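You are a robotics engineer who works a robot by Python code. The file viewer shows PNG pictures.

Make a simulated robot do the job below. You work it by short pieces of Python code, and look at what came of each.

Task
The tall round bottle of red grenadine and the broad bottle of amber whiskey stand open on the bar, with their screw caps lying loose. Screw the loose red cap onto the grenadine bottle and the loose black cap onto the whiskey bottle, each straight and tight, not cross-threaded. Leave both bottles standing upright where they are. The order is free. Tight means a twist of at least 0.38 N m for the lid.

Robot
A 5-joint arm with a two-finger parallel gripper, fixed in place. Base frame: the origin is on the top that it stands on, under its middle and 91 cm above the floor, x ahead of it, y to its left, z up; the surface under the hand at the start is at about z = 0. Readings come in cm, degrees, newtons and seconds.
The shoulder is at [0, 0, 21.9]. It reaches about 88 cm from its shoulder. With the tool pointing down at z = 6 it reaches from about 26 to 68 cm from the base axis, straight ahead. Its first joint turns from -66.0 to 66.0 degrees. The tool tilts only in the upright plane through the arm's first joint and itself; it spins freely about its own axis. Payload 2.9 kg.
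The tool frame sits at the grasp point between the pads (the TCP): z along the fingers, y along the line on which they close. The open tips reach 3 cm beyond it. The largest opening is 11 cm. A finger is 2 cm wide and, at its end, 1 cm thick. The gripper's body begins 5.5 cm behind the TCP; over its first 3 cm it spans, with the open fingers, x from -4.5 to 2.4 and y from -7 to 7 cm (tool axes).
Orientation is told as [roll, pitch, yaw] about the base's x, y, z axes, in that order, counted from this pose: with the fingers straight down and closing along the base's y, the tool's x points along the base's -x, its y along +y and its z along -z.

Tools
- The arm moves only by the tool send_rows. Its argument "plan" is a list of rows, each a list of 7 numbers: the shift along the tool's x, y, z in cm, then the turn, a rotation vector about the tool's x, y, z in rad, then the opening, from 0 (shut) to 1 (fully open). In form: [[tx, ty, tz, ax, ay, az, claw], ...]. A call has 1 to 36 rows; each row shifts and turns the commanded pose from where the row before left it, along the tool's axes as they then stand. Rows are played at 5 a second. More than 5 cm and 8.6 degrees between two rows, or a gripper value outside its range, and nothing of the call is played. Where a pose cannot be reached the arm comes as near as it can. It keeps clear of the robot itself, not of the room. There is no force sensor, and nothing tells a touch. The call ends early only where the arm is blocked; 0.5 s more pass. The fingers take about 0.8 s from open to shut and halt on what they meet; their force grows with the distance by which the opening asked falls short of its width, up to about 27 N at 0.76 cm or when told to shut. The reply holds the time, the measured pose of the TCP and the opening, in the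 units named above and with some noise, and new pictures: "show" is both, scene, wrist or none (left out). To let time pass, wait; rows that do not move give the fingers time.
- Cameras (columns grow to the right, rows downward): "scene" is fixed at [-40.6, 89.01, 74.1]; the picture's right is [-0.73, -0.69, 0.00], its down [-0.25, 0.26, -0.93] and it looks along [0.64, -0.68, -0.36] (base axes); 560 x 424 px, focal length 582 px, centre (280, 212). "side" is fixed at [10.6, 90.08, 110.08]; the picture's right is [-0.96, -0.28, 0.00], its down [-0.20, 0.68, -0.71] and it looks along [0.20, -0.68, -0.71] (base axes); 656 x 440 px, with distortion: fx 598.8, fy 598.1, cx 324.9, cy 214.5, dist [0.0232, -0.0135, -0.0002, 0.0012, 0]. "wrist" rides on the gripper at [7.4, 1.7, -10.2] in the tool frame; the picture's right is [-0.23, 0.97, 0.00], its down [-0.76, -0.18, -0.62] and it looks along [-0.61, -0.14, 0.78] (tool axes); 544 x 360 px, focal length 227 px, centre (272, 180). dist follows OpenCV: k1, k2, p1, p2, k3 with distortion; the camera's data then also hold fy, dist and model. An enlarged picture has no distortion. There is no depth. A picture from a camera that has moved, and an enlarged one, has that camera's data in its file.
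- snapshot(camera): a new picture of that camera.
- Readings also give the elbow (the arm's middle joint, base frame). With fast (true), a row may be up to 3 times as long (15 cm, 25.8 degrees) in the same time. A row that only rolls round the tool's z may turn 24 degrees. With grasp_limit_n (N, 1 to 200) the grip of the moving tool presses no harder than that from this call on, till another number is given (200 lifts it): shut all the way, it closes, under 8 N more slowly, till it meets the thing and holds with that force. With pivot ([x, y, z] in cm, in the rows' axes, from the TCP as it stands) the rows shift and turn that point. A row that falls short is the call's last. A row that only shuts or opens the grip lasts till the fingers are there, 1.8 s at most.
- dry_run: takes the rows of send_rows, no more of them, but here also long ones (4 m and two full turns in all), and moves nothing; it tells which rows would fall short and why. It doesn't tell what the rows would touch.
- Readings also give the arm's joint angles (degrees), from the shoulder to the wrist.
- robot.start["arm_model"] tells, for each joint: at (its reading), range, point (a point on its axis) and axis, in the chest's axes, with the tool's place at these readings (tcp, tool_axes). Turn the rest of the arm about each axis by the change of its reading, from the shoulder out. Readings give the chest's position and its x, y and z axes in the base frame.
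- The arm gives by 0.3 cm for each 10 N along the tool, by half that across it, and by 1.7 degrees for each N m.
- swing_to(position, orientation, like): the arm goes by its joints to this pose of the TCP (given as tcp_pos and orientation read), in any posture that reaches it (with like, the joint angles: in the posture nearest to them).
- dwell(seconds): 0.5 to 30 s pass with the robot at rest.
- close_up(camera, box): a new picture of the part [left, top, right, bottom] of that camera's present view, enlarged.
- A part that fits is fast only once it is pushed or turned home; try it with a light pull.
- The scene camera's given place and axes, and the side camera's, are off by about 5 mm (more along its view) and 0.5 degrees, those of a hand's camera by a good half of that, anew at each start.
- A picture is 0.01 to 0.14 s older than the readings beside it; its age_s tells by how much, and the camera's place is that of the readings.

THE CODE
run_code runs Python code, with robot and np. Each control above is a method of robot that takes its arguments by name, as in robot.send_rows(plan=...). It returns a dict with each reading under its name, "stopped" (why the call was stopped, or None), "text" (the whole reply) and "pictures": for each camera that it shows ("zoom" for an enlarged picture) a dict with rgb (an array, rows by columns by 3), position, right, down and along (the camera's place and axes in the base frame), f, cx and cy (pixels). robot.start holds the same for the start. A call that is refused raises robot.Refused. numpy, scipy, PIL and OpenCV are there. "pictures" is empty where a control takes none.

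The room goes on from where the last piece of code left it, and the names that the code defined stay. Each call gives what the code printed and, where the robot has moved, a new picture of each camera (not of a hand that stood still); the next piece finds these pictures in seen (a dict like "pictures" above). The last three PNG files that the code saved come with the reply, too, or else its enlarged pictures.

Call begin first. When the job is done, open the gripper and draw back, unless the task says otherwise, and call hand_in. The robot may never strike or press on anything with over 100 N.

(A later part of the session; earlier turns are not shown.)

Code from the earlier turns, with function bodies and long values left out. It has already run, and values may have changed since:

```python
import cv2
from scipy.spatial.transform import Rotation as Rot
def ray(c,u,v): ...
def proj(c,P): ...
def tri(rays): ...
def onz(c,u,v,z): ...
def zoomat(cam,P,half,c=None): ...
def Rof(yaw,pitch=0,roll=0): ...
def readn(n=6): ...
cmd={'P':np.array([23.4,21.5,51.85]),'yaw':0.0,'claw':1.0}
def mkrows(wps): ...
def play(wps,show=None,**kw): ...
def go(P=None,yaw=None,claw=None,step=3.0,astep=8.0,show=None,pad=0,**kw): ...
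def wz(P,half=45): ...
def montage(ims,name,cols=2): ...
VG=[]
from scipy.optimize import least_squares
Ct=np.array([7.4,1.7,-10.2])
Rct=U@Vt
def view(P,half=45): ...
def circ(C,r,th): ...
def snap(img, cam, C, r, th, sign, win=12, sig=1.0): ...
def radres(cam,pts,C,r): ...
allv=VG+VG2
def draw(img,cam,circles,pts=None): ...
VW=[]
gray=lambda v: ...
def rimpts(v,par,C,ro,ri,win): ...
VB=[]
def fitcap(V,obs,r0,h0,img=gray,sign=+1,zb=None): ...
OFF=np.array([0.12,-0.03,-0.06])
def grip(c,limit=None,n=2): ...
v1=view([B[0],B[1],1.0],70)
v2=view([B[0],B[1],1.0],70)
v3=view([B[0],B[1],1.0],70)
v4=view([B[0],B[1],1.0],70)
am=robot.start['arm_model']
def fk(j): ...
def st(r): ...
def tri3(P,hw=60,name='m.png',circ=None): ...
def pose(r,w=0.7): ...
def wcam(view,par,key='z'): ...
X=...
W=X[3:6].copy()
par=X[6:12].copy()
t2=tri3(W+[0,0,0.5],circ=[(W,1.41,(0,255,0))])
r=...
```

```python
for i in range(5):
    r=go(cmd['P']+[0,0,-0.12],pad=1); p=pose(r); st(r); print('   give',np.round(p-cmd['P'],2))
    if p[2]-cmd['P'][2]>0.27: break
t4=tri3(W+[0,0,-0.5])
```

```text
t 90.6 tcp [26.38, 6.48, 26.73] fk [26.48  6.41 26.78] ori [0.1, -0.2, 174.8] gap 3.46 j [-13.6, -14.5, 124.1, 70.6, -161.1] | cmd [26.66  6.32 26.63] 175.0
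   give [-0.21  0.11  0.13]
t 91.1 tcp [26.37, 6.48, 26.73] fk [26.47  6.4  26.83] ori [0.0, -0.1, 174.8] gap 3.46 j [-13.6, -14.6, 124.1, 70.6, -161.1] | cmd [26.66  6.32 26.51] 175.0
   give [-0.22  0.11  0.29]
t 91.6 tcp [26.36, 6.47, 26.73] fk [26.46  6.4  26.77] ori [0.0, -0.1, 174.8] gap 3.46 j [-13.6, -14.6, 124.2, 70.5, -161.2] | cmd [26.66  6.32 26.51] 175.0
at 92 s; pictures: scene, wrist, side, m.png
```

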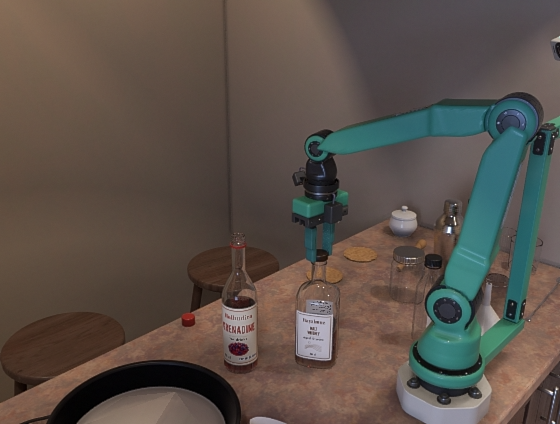

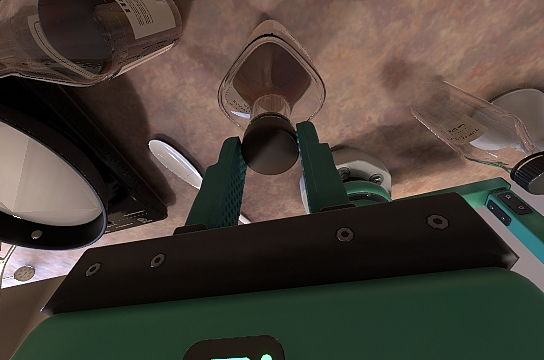

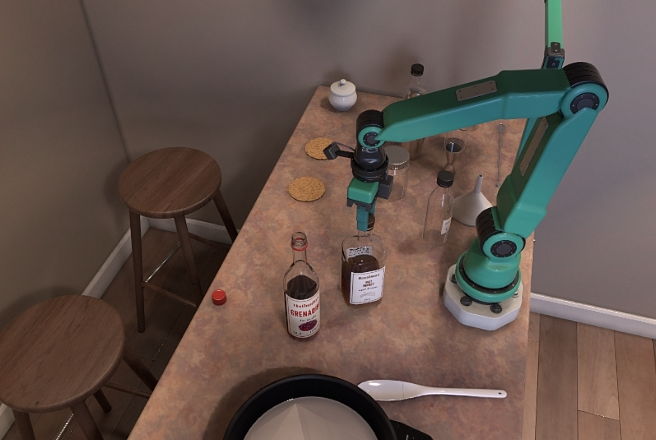

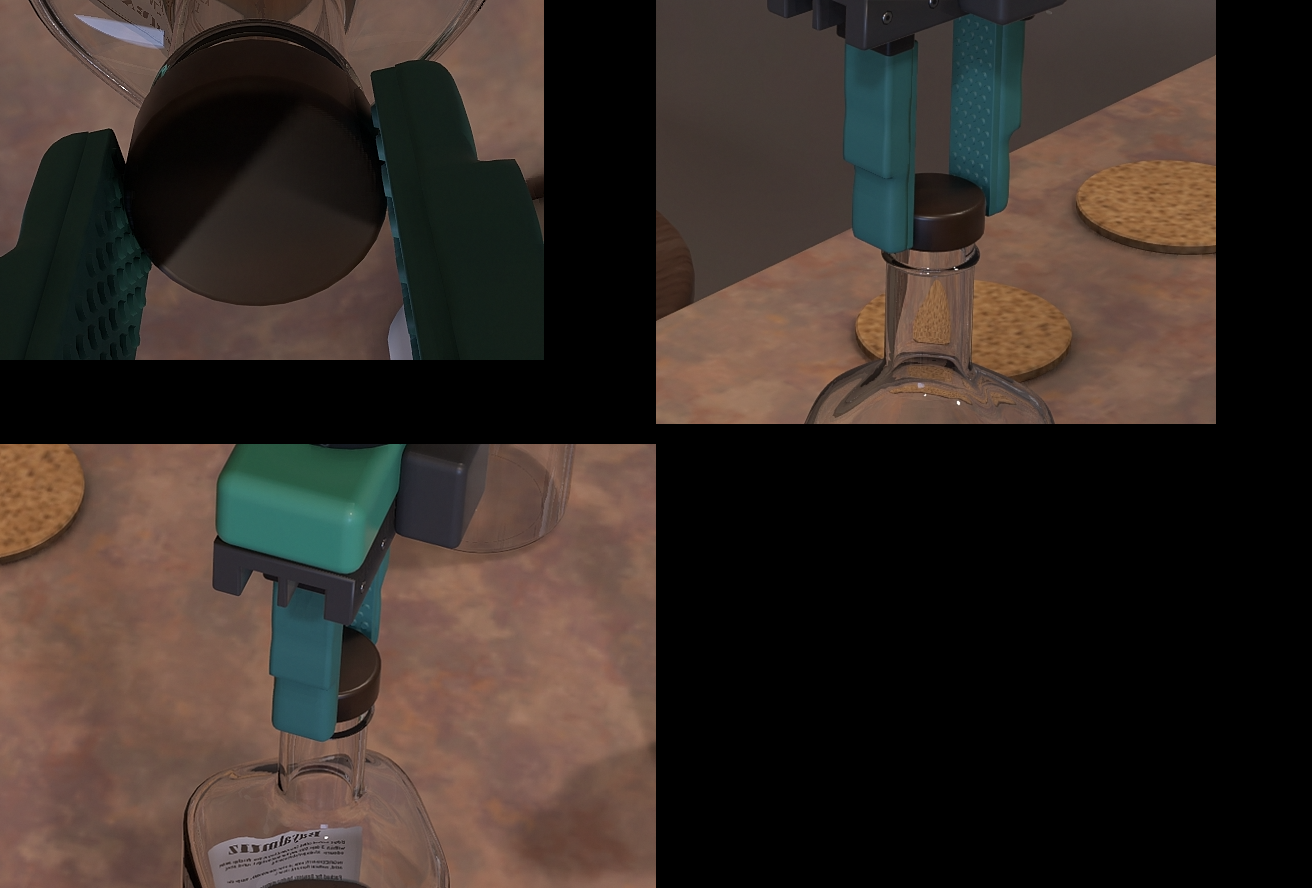

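```python
BOX={'W':[272,300,365,370],'G':[192,300,285,370]}
def lab(k): return robot.close_up(camera='scene',box=BOX[k])['pictures']['zoom']['rgb']
REF={'W':lab('W'),'G':lab('G')}
TPL={'W':(200,110,310,300),'G':(250,130,330,330)}
def labshift(k,im=None):
    im=lab(k) if im is None else im
    l,t,r_,b=TPL[k]
    T=cv2.cvtColor(REF[k][t:b,l:r_],cv2.COLOR_RGB2GRAY); I=cv2.cvtColor(im,cv2.COLOR_RGB2GRAY)
    M=cv2.matchTemplate(I,T,cv2.TM_CCOEFF_NORMED); _,mx,_,(u,v)=cv2.minMaxLoc(M)
    du=dv=0
    if 0<u<M.shape[1]-1: du=0.5*(M[v,u-1]-M[v,u+1])/(M[v,u-1]-2*M[v,u]+M[v,u+1])
    if 0<v<M.shape[0]-1: dv=0.5*(M[v-1,u]-M[v+1,u])/(M[v-1,u]-2*M[v,u]+M[v+1,u])
    return round(float(u+du-l),1),round(float(v+dv-t),1),round(mx,2)
def wrap(a): return (a+180)%360-180
def rep(r,k):
    p=pose(r); j=r['joint angles']; s=labshift(k)
    lag=wrap(r['orientation'][2]-cmd['yaw']); lag2=wrap(-j[0]-j[6]-cmd['yaw'])
    print(f"yaw {cmd['yaw']:.1f} lag {lag:.2f}/{lag2:.2f} z {p[2]:.2f} give {np.round(p-cmd['P'],2)} rp {r['orientation'][:2]} gap {r['finger_gap']} label {s}")
    return p,(lag+lag2)/2,s
for i in range(9):
    r=go(cmd['P']+[0,0,-0.02],yaw=cmd['yaw']-20,astep=7,pad=1); p,lag,s=rep(r,'W')
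    if abs(s[0])>4 or lag>0.7: break
t5=tri3(W+[0,0,-0.5])
montage([REF['W'],REF['G']],'ref.png')
```

```text
yaw 155.0 lag 0.20/0.10 z 26.76 give [-0.19  0.11  0.27] rp [0.1, -0.1] gap 3.46 label (-0.3, -0.1, 0.95)
yaw 135.0 lag 0.10/0.10 z 26.71 give [-0.22  0.11  0.24] rp [0.1, -0.1] gap 3.46 label (-0.8, -0.2, 0.96)
yaw 115.0 lag 0.30/0.20 z 26.72 give [-0.17  0.06  0.27] rp [0.1, 0.1] gap 3.46 label (-1.0, -0.2, 0.98)
yaw 95.0 lag -0.10/0.00 z 26.72 give [-0.11  0.02  0.29] rp [0.2, -0.1] gap 3.46 label (-1.4, -1.0, 0.94)
yaw 75.0 lag 0.20/0.20 z 26.68 give [-0.13  0.02  0.27] rp [0.2, 0.1] gap 3.46 label (-1.9, -1.2, 0.98)
yaw 55.0 lag 0.20/0.10 z 26.65 give [-0.16  0.12  0.26] rp [0.2, 0.1] gap 3.46 label (-2.4, -0.9, 0.93)
yaw 35.0 lag -0.10/-0.10 z 26.65 give [-0.16  0.12  0.28] rp [0.1, 0.2] gap 3.46 label (-3.0, -0.9, 0.98)
yaw 15.0 lag 0.00/0.10 z 26.64 give [-0.17  0.16  0.29] rp [0.0, 0.4] gap 3.46 label (-3.3, -0.8, 0.95)
yaw -5.0 lag 0.00/-0.10 z 26.58 give [-0.14  0.12  0.25] rp [-0.1, 0.2] gap 3.46 label (-3.3, -1.0, 0.96)
t 102.0 tcp [26.53, 6.48, 26.48] fk [26.52  6.42 26.62] ori [-0.1, 0.2, -5.1] gap 3.46 j [-13.6, -14.4, 124.3, 70.2, 18.8] | cmd [26.66  6.32 26.33] -5.0
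at 102 s; pictures: scene, wrist, side, m.png, ref.png
```

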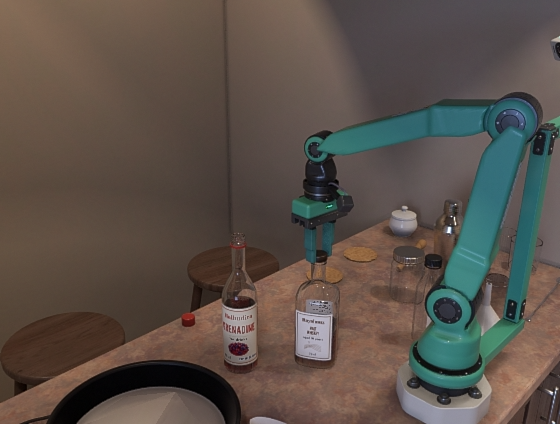

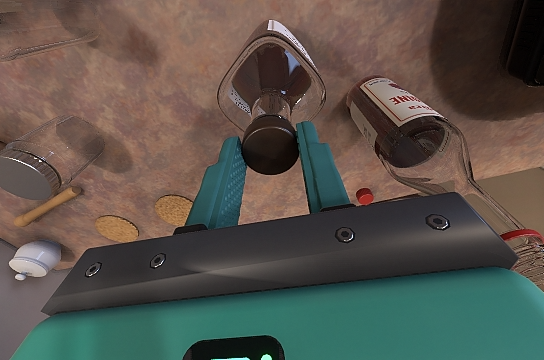

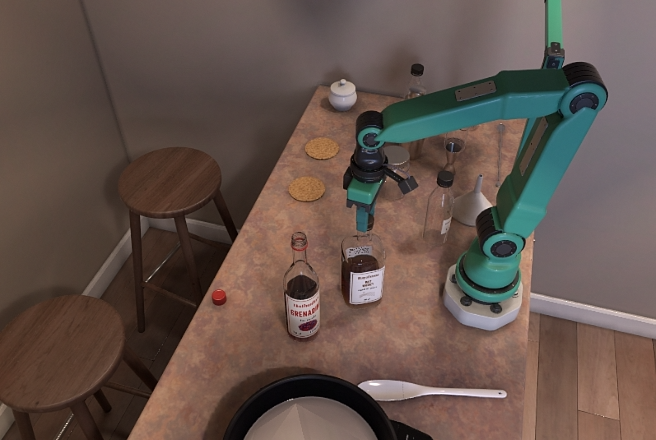

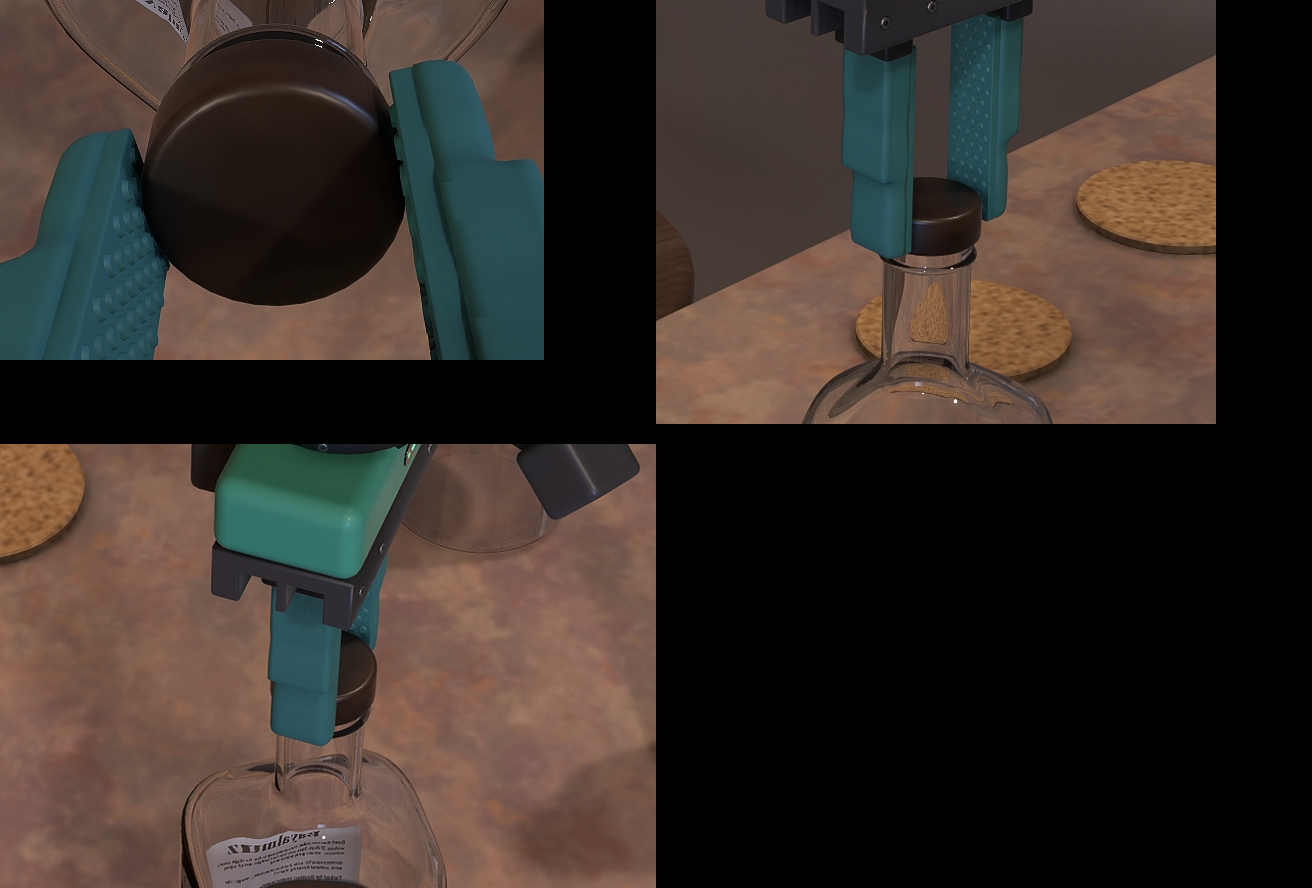

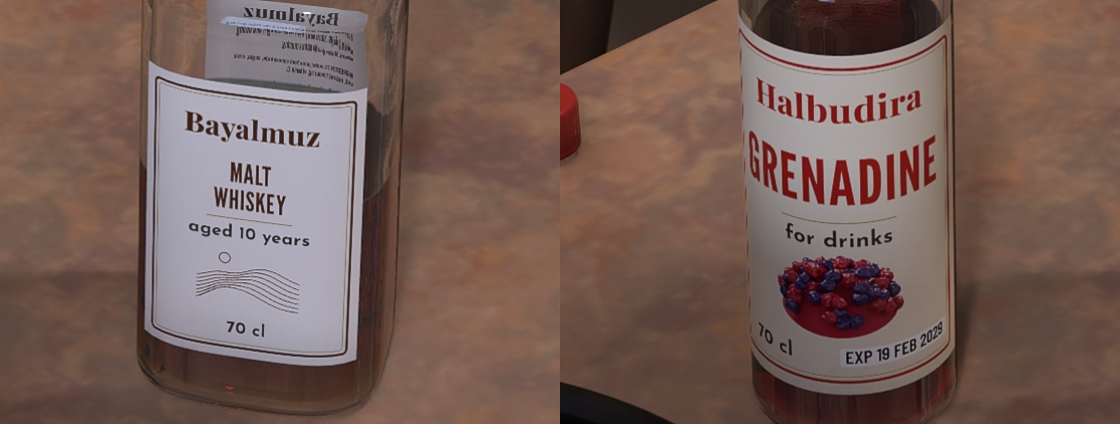

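```python
s0=labshift('W')
for i in range(14):
    r=go(cmd['P']+[0,0,-0.012],yaw=cmd['yaw']-10,astep=5,pad=1); p,lag,s=rep(r,'W')
    if abs(s[0]-s0[0])>3.5 or lag>0.55: break
    s0=s
t6=tri3(W+[0,0,-0.5])
```

```text
yaw -15.0 lag 0.00/0.00 z 26.57 give [-0.15  0.1   0.25] rp [0.0, 0.0] gap 3.46 label (-3.1, -1.5, 0.94)
yaw -25.0 lag 0.00/-0.10 z 26.57 give [-0.1   0.06  0.27] rp [0.0, 0.0] gap 3.46 label (-3.7, -2.2, 0.95)
yaw -35.0 lag -0.10/-0.10 z 26.58 give [-0.16  0.02  0.28] rp [0.2, -0.1] gap 3.46 label (-3.1, -1.7, 0.96)
yaw -45.0 lag 0.00/0.10 z 26.54 give [-0.18  0.05  0.25] rp [0.3, -0.2] gap 3.46 label (-3.1, -1.4, 0.94)
yaw -55.0 lag 0.20/0.10 z 26.53 give [-0.18  0.05  0.26] rp [0.3, -0.1] gap 3.46 label (-3.3, -1.4, 0.92)
yaw -65.0 lag 0.20/0.10 z 26.53 give [-0.17  0.02  0.27] rp [0.4, -0.2] gap 3.46 label (-3.5, -1.7, 0.89)
yaw -75.0 lag 0.10/0.20 z 26.54 give [-0.09  0.09  0.29] rp [0.6, 0.0] gap 3.46 label (-14.9, -3.7, 0.8)
t 108.8 tcp [26.56, 6.34, 26.56] fk [26.59  6.38 26.53] ori [0.6, 0.0, -75.0] gap 3.46 j [-13.5, -14.7, 124.7, 69.4, 88.5] | cmd [26.66  6.32 26.25] -75.0
at 109 s; pictures: scene, wrist, side, m.png
```

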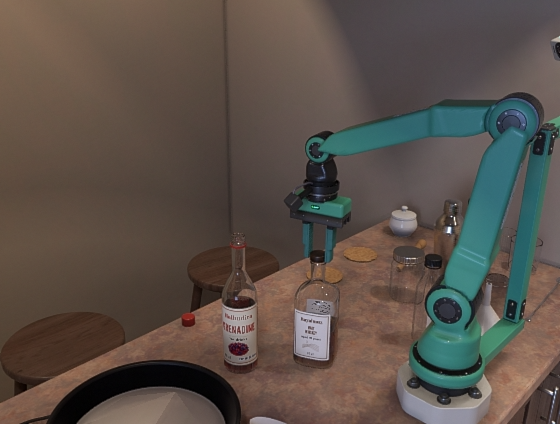

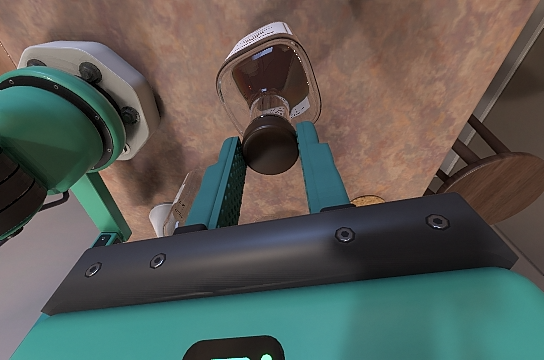

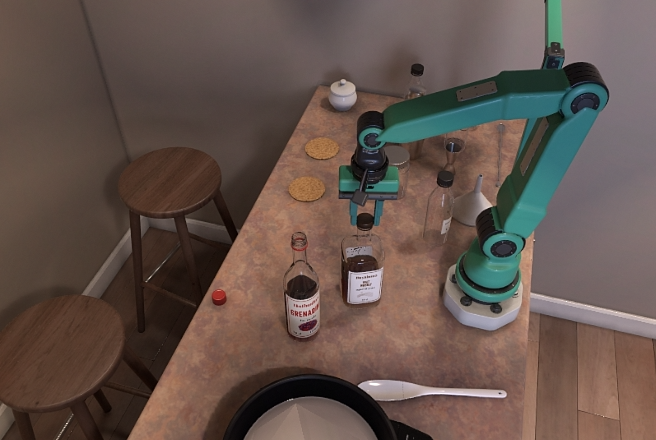

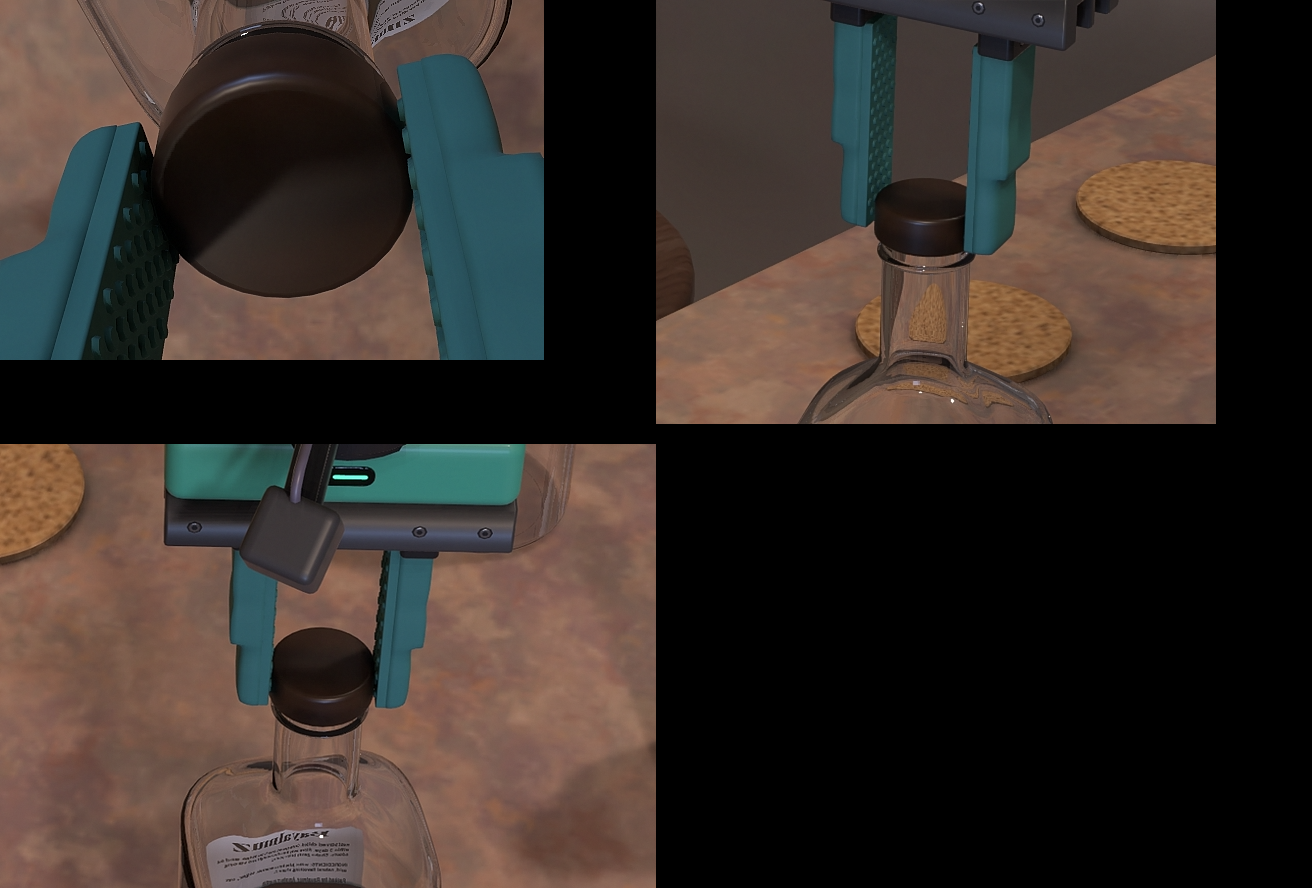

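```python
r=go(cmd['P']+[0,0,0.2],pad=1); st(r)
r=grip(0.5,n=3); st(r); print(labshift('W'))
t7=view(W+[0,0,-0.5],60)
r=go(cmd['P']+[0,0,3.5],step=1.5); 
VW2=[]
for y in [-90,0,90]:
    go(yaw=y,astep=22,pad=1); VW2.append(view(W+[0,0,0],50))
a=zoomat('scene',W+[0,0,-1],47); b=zoomat('side',W+[0,0,-1],55)
montage([a['rgb'],b['rgb']]+[v['z']['rgb'] for v in VW2]+[t7['z']['rgb']],'m2.png')
```

```text
t 109.3 tcp [26.58, 6.34, 26.56] fk [26.61  6.39 26.54] ori [0.5, 0.0, -75.0] gap 3.46 j [-13.5, -14.6, 124.6, 69.5, 88.5] | cmd [26.66  6.32 26.45] -75.0
t 110.3 tcp [26.44, 6.35, 26.33] fk [26.5   6.31 26.38] ori [0.1, 0.1, -74.9] gap 5.5 j [-13.4, -14.5, 124.8, 69.6, 88.3] | cmd [26.66  6.32 26.45] -75.0
(-16.4, -2.6, 0.75)
t 110.8 tcp [26.44, 6.35, 26.34] fk [26.5   6.31 26.38] ori [0.1, 0.1, -74.9] gap 5.5 j [-13.4, -14.5, 124.8, 69.6, 88.4] | cmd [26.66  6.32 26.45] -75.0
t 113.3 tcp [26.55, 6.37, 29.81] fk [26.58  6.38 29.81] ori [0.1, 0.0, -90.0] gap 5.5 j [-13.5, -15.6, 119.8, 75.8, 103.5] | cmd [26.66  6.32 29.95] -90.0
t 115.3 tcp [26.38, 6.35, 29.86] fk [26.51  6.31 29.79] ori [0.0, 0.0, -0.1] gap 5.5 j [-13.4, -15.8, 120.0, 75.7, 13.6] | cmd [26.66  6.32 29.95] 0.0
t 117.5 tcp [26.44, 6.19, 29.87] fk [26.49  6.31 29.84] ori [0.0, 0.0, 90.1] gap 5.5 j [-13.4, -15.8, 119.9, 75.9, -76.5] | cmd [26.66  6.32 29.95] 90.0
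at 117 s; pictures: scene, wrist, side, m2.png
```

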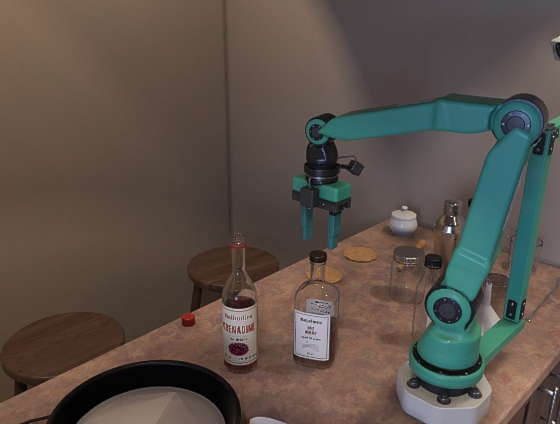

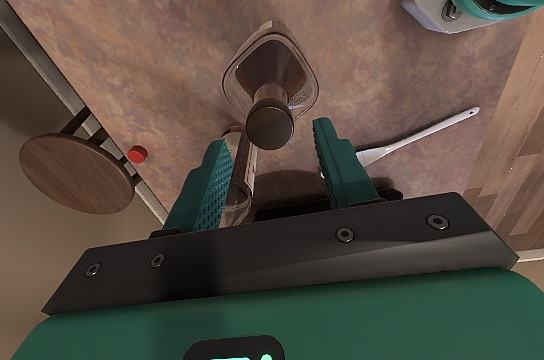

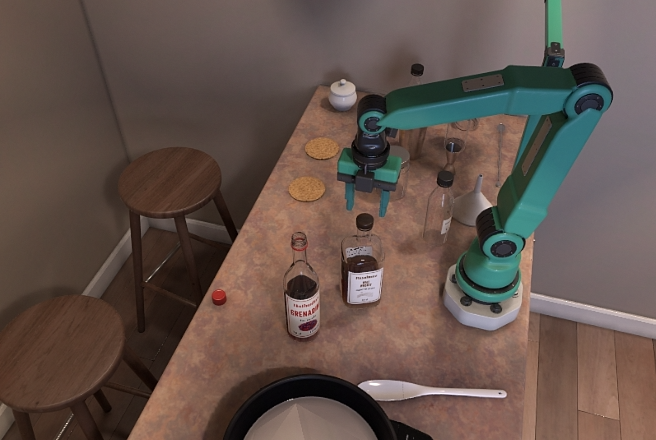

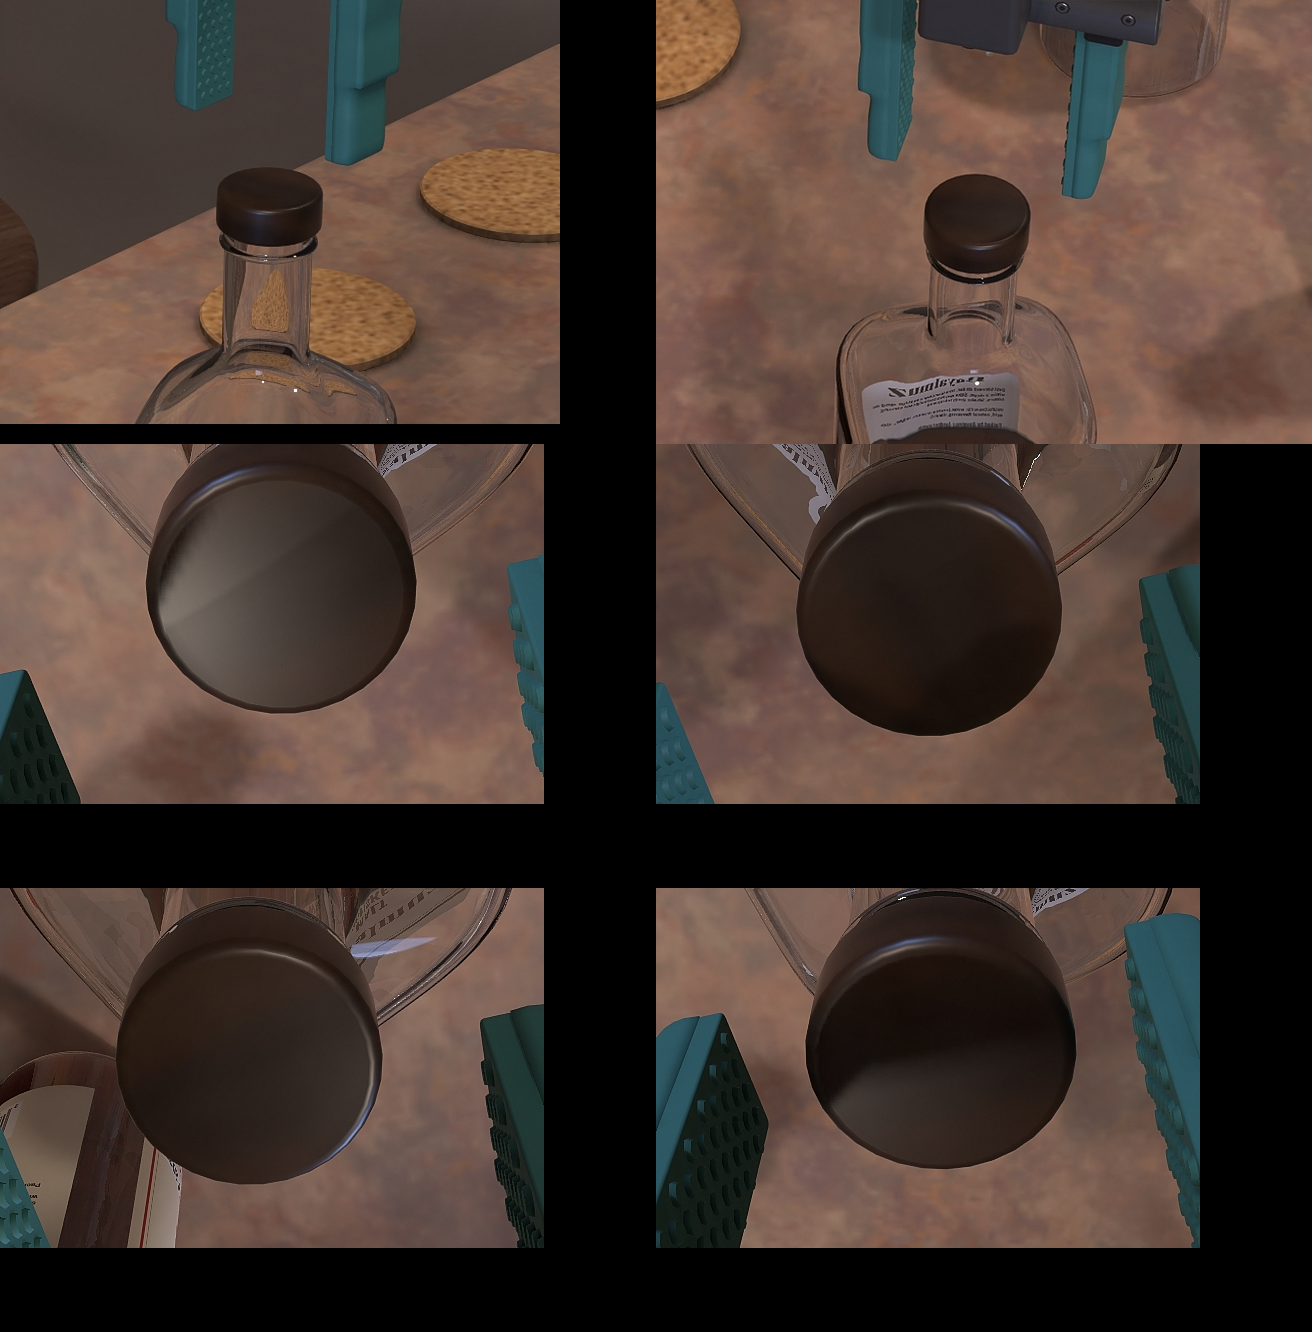

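```python
xw=fitcap(VW2,[(281,145),(273,168),(249,175)],1.76,1.2)
def lagof(r):
    j=r['joint angles']; return wrap(r['orientation'][2]-cmd['yaw']), wrap(-j[0]-j[6]-cmd['yaw'])
go(yaw=60,astep=15,pad=1)
base=[]
for i in range(20):
    r=go(yaw=cmd['yaw']-3,astep=1.5,pad=1); base.append((cmd['yaw'],*lagof(r)))
print(np.array(base).T)
```

```text
tri [26.581  6.466 24.648] [0.015, 0.017, 0.028]
[26.588  6.457 24.905  1.759 23.464] 0.009306432861268421
[26.589  6.457 24.898  1.762 23.536] 0.01028219997765123
[26.589  6.456 24.899  1.761 23.543] 0.010406803858895364
[[57.  54.  51.  48.  45.  42.  39.  36.  33.  30.  27.  24.  21.  18.
  15.  12.   9.   6.   3.   0. ]
 [ 0.   0.   0.   0.  -0.2  0.  -0.1  0.   0.   0.   0.1  0.   0.1 -0.1
  -0.1  0.   0.   0.   0.2 -0.1]
 [-0.2  0.  -0.1  0.1 -0.1 -0.1 -0.1  0.  -0.1  0.   0.1  0.   0.1  0.
  -0.2  0.   0.1  0.   0.1 -0.1]]
at 135 s; pictures: scene, wrist, side, m.png
```

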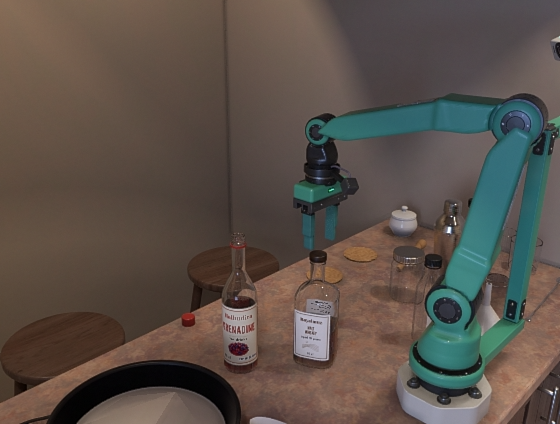

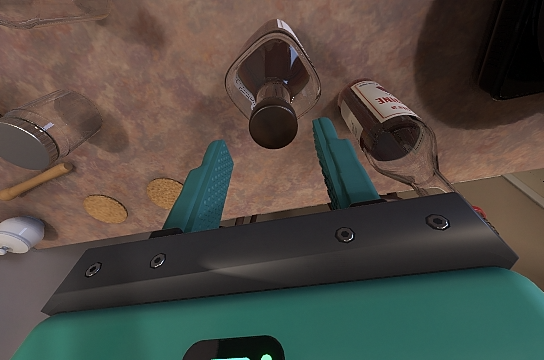

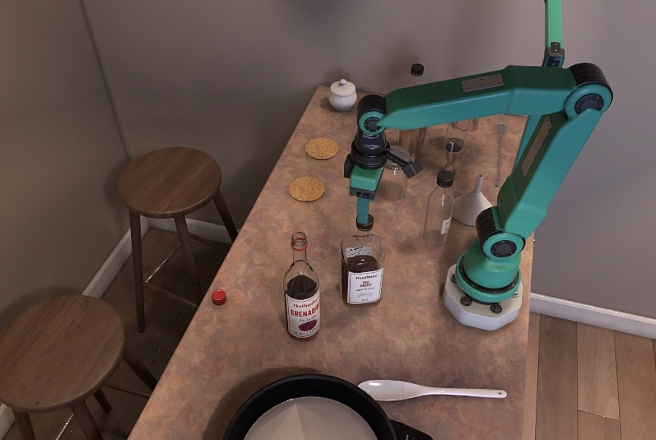

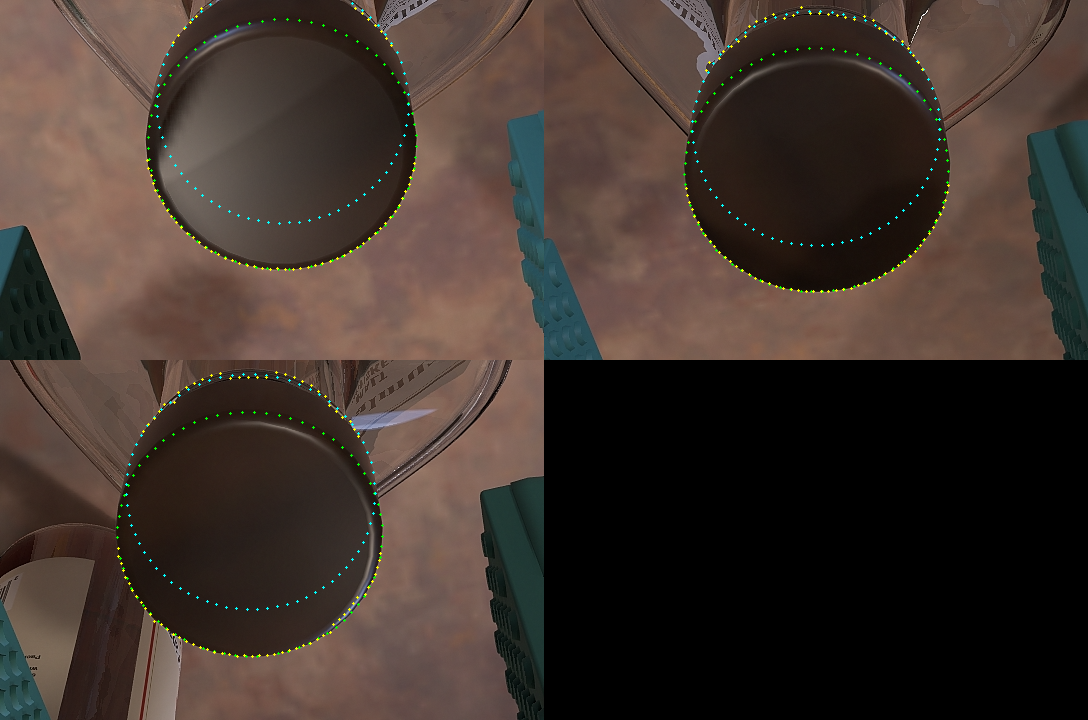

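```python
go([26.75,6.46,29.9],60,astep=15); r=go([26.75,6.46,25.9],step=1.5,pad=2); st(r)
r=grip(0.36); r=grip(0.0,8); st(r); r=grip(0.0,200); st(r)
REF['W0']=REF['W']; REF['W']=lab('W')
zc=pose(r)[2]
for i in range(4):
    r=go(cmd['P']+[0,0,-0.17],pad=1); rep(r,'W'); 
st(r)
t8=tri3(W+[0,0,-0.5])
```

```text
t 137.6 tcp [26.46, 6.5, 25.74] fk [26.56  6.47 25.85] ori [0.0, 0.0, 59.7] gap 5.5 j [-13.7, -14.0, 125.3, 68.7, -46.0] | cmd [26.75  6.46 25.9 ] 60.0
t 139.3 tcp [26.48, 6.49, 25.74] fk [26.59  6.48 25.85] ori [0.0, 0.0, 59.8] gap 3.52 j [-13.7, -14.0, 125.3, 68.6, -46.1] | cmd [26.75  6.46 25.9 ] 60.0
t 139.8 tcp [26.49, 6.48, 25.74] fk [26.59  6.48 25.85] ori [0.0, 0.0, 59.8] gap 3.47 j [-13.7, -14.0, 125.3, 68.6, -46.1] | cmd [26.75  6.46 25.9 ] 60.0
yaw 60.0 lag -0.20/-0.20 z 25.82 give [-0.19  0.03  0.09] rp [-0.1, -0.1] gap 3.47 label (-0.1, 0.2, 0.98)
yaw 60.0 lag -0.20/-0.20 z 25.82 give [-0.19  0.02  0.26] rp [-0.1, -0.1] gap 3.47 label (-0.0, 0.0, 1.0)
yaw 60.0 lag -0.20/-0.20 z 25.82 give [-0.19  0.02  0.43] rp [-0.1, -0.1] gap 3.47 label (-0.1, -0.0, 1.0)
yaw 60.0 lag -0.20/-0.20 z 25.82 give [-0.19  0.02  0.6 ] rp [-0.1, -0.1] gap 3.47 label (-0.2, -0.0, 0.99)
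t 142.0 tcp [26.5, 6.49, 25.73] fk [26.59  6.48 25.85] ori [-0.1, -0.1, 59.8] gap 3.47 j [-13.7, -14.0, 125.3, 68.6, -46.1] | cmd [26.75  6.46 25.22] 60.0
t 142.5 tcp [26.5, 6.49, 25.73] fk [26.59  6.48 25.85] ori [-0.1, -0.1, 59.8] gap 3.47 j [-13.7, -14.0, 125.3, 68.6, -46.1] | cmd [26.75  6.46 25.22] 60.0
at 142 s; pictures: scene, wrist, side, m.png
```

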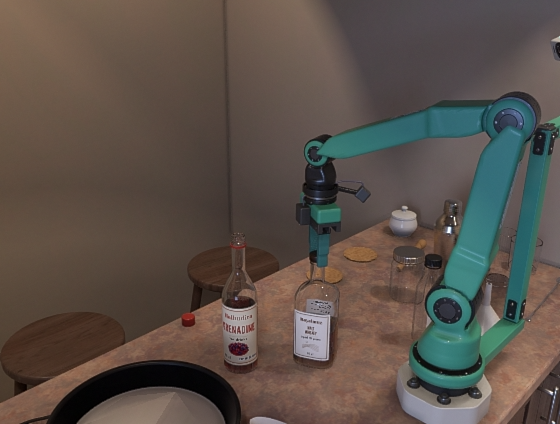

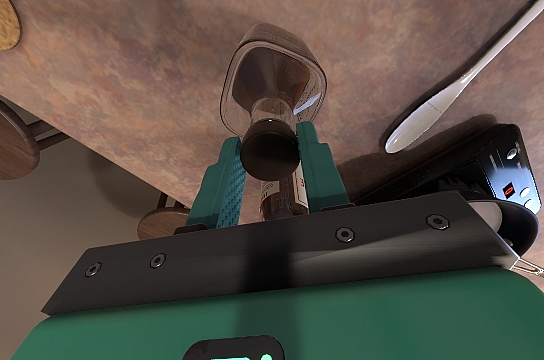

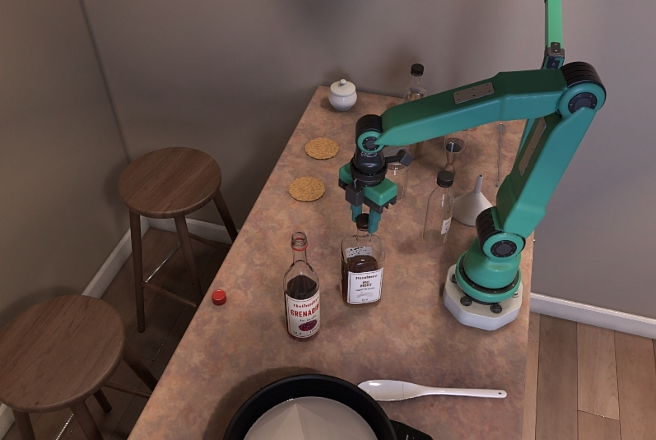

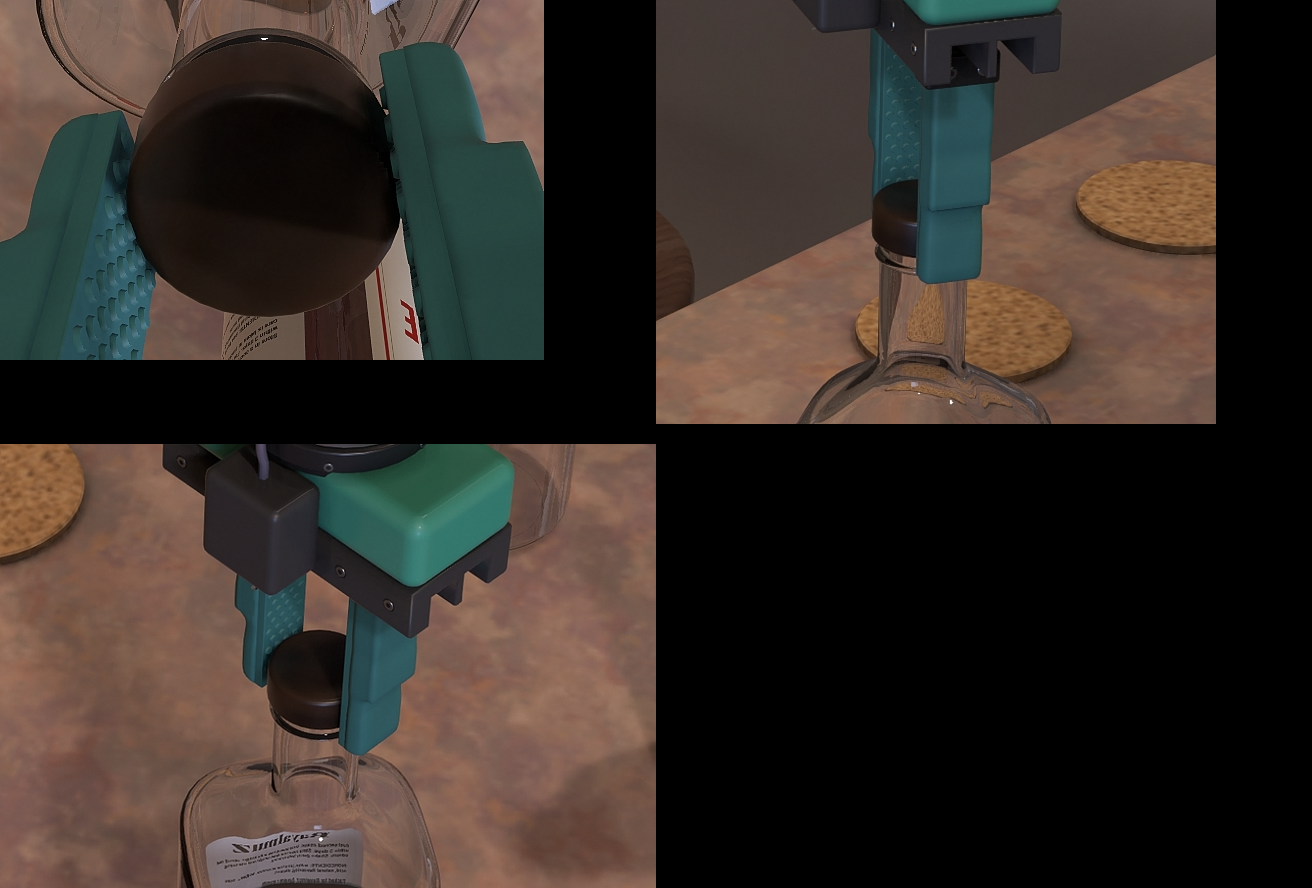

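```python
for i in range(15):
    r=go(yaw=cmd['yaw']-2,astep=1,pad=1); p,lag,s=rep(r,'W')
    if abs(s[0])>5 or lag>0.95 or p[2]<zc-0.3: break
t9=tri3(W+[0,0,-0.5])
```

```text
yaw 58.0 lag 0.30/0.30 z 25.78 give [-0.18  0.02  0.56] rp [0.0, -0.1] gap 3.47 label (-0.2, -0.0, 0.98)
yaw 56.0 lag 0.20/0.20 z 25.82 give [-0.19  0.03  0.6 ] rp [-0.1, 0.0] gap 3.47 label (-0.9, 0.1, 0.99)
yaw 54.0 lag 0.20/0.20 z 25.78 give [-0.22  0.06  0.56] rp [0.0, 0.0] gap 3.47 label (-2.0, 0.6, 0.95)
yaw 52.0 lag 0.40/0.40 z 25.78 give [-0.24  0.06  0.56] rp [-0.1, -0.1] gap 3.47 label (-2.3, 0.5, 0.93)
yaw 50.0 lag 0.60/0.50 z 25.85 give [-0.13  0.04  0.63] rp [-0.1, -0.1] gap 3.47 label (-4.7, 0.4, 0.91)
yaw 48.0 lag 0.40/0.40 z 25.85 give [-0.14  0.08  0.63] rp [-0.2, -0.1] gap 3.47 label (-6.8, 0.3, 0.92)
t 147.8 tcp [26.64, 6.44, 25.83] fk [26.6   6.58 25.85] ori [-0.1, -0.1, 48.3] gap 3.47 j [-13.9, -14.0, 125.3, 68.5, -34.4] | cmd [26.75  6.46 25.22] 48.0
at 148 s; pictures: scene, wrist, side, m.png
```

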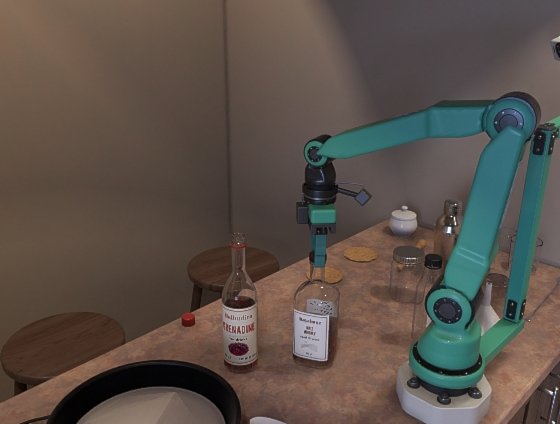

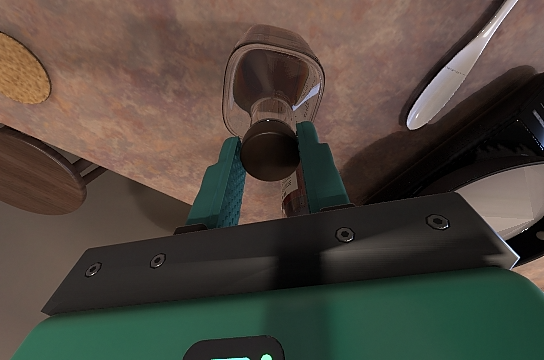

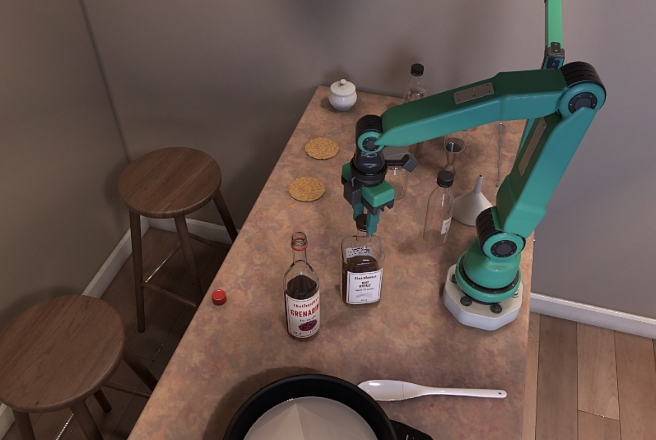

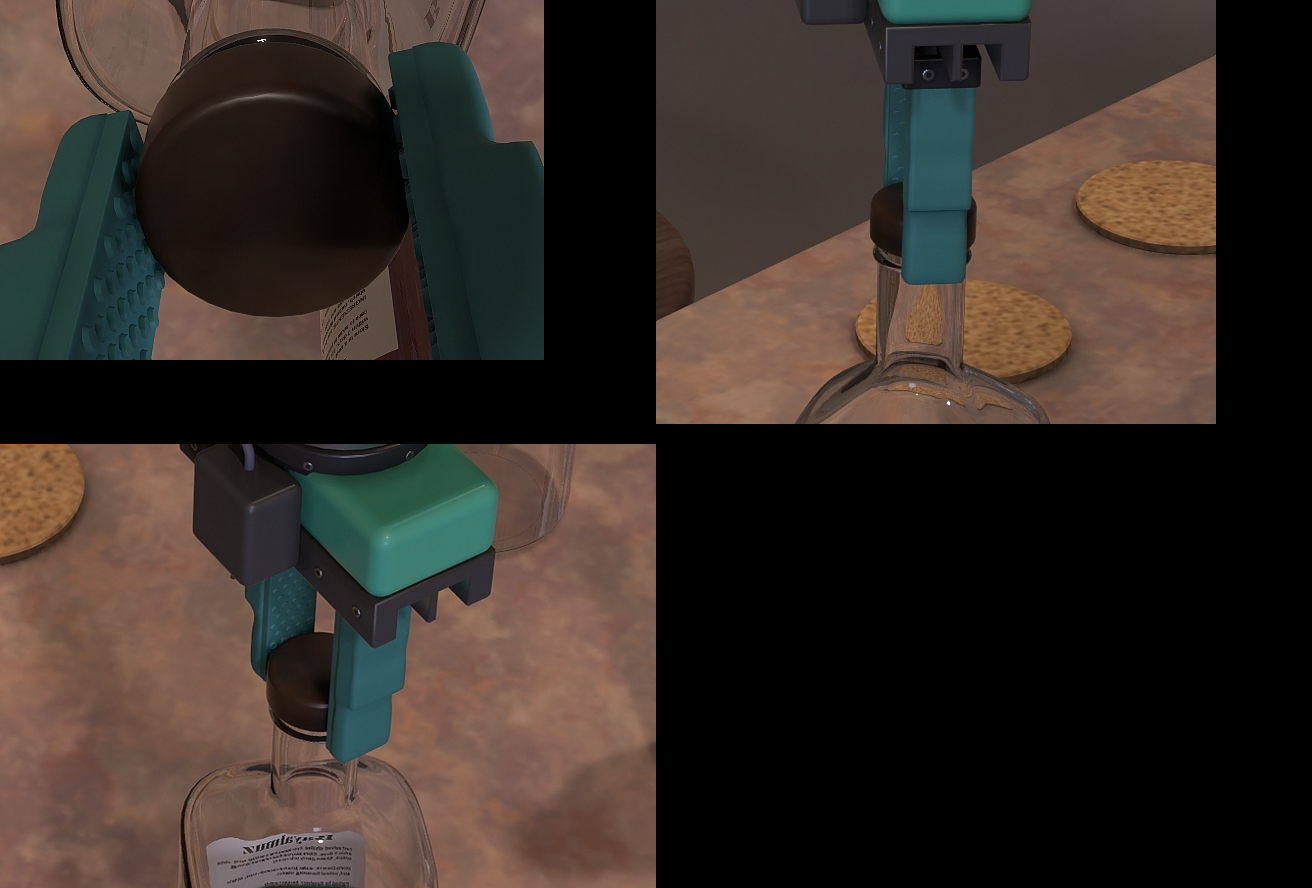

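```python
for i in range(4):
    r=go(cmd['P']+[0,0.01,-0.15],pad=1); p,lag,s=rep(r,'W')
    if p[2]<zc-0.2: print('slip'); break
s1=s
for i in range(10):
    r=go(yaw=cmd['yaw']-2,astep=1,pad=0); p,lag,s=rep(r,'W')
    if abs(s[0]-s1[0])>5 or lag>1.0 or p[2]<zc-0.3: break
t10=tri3(W+[0,0,-0.5])
```

```text
yaw 48.0 lag 0.30/0.30 z 25.81 give [-0.13  0.07  0.74] rp [-0.1, -0.1] gap 3.47 label (-7.2, 0.3, 0.92)
yaw 48.0 lag 0.30/0.30 z 25.81 give [-0.13  0.06  0.89] rp [-0.1, -0.1] gap 3.47 label (-7.6, 0.2, 0.89)
yaw 48.0 lag 0.30/0.30 z 25.81 give [-0.12  0.06  1.04] rp [-0.1, -0.1] gap 3.47 label (-8.0, 0.1, 0.93)
yaw 48.0 lag 0.30/0.30 z 25.81 give [-0.14  0.04  1.19] rp [-0.1, -0.2] gap 3.47 label (-7.9, 0.3, 0.92)
yaw 46.0 lag 0.30/0.20 z 25.86 give [-0.08  0.1   1.24] rp [-0.1, -0.2] gap 3.47 label (-12.9, -0.5, 0.85)
yaw 44.0 lag 0.70/0.70 z 25.83 give [-0.05  0.14  1.21] rp [-0.1, -0.3] gap 3.47 label (-17.8, -1.0, 0.79)
t 151.7 tcp [26.79, 6.66, 25.82] fk [26.73  6.66 25.77] ori [0.0, -0.1, 44.6] gap 3.47 j [-14.0, -13.7, 125.2, 68.3, -30.6] | cmd [26.75  6.5  24.62] 44.0
at 152 s; pictures: scene, wrist, side, m.png
```

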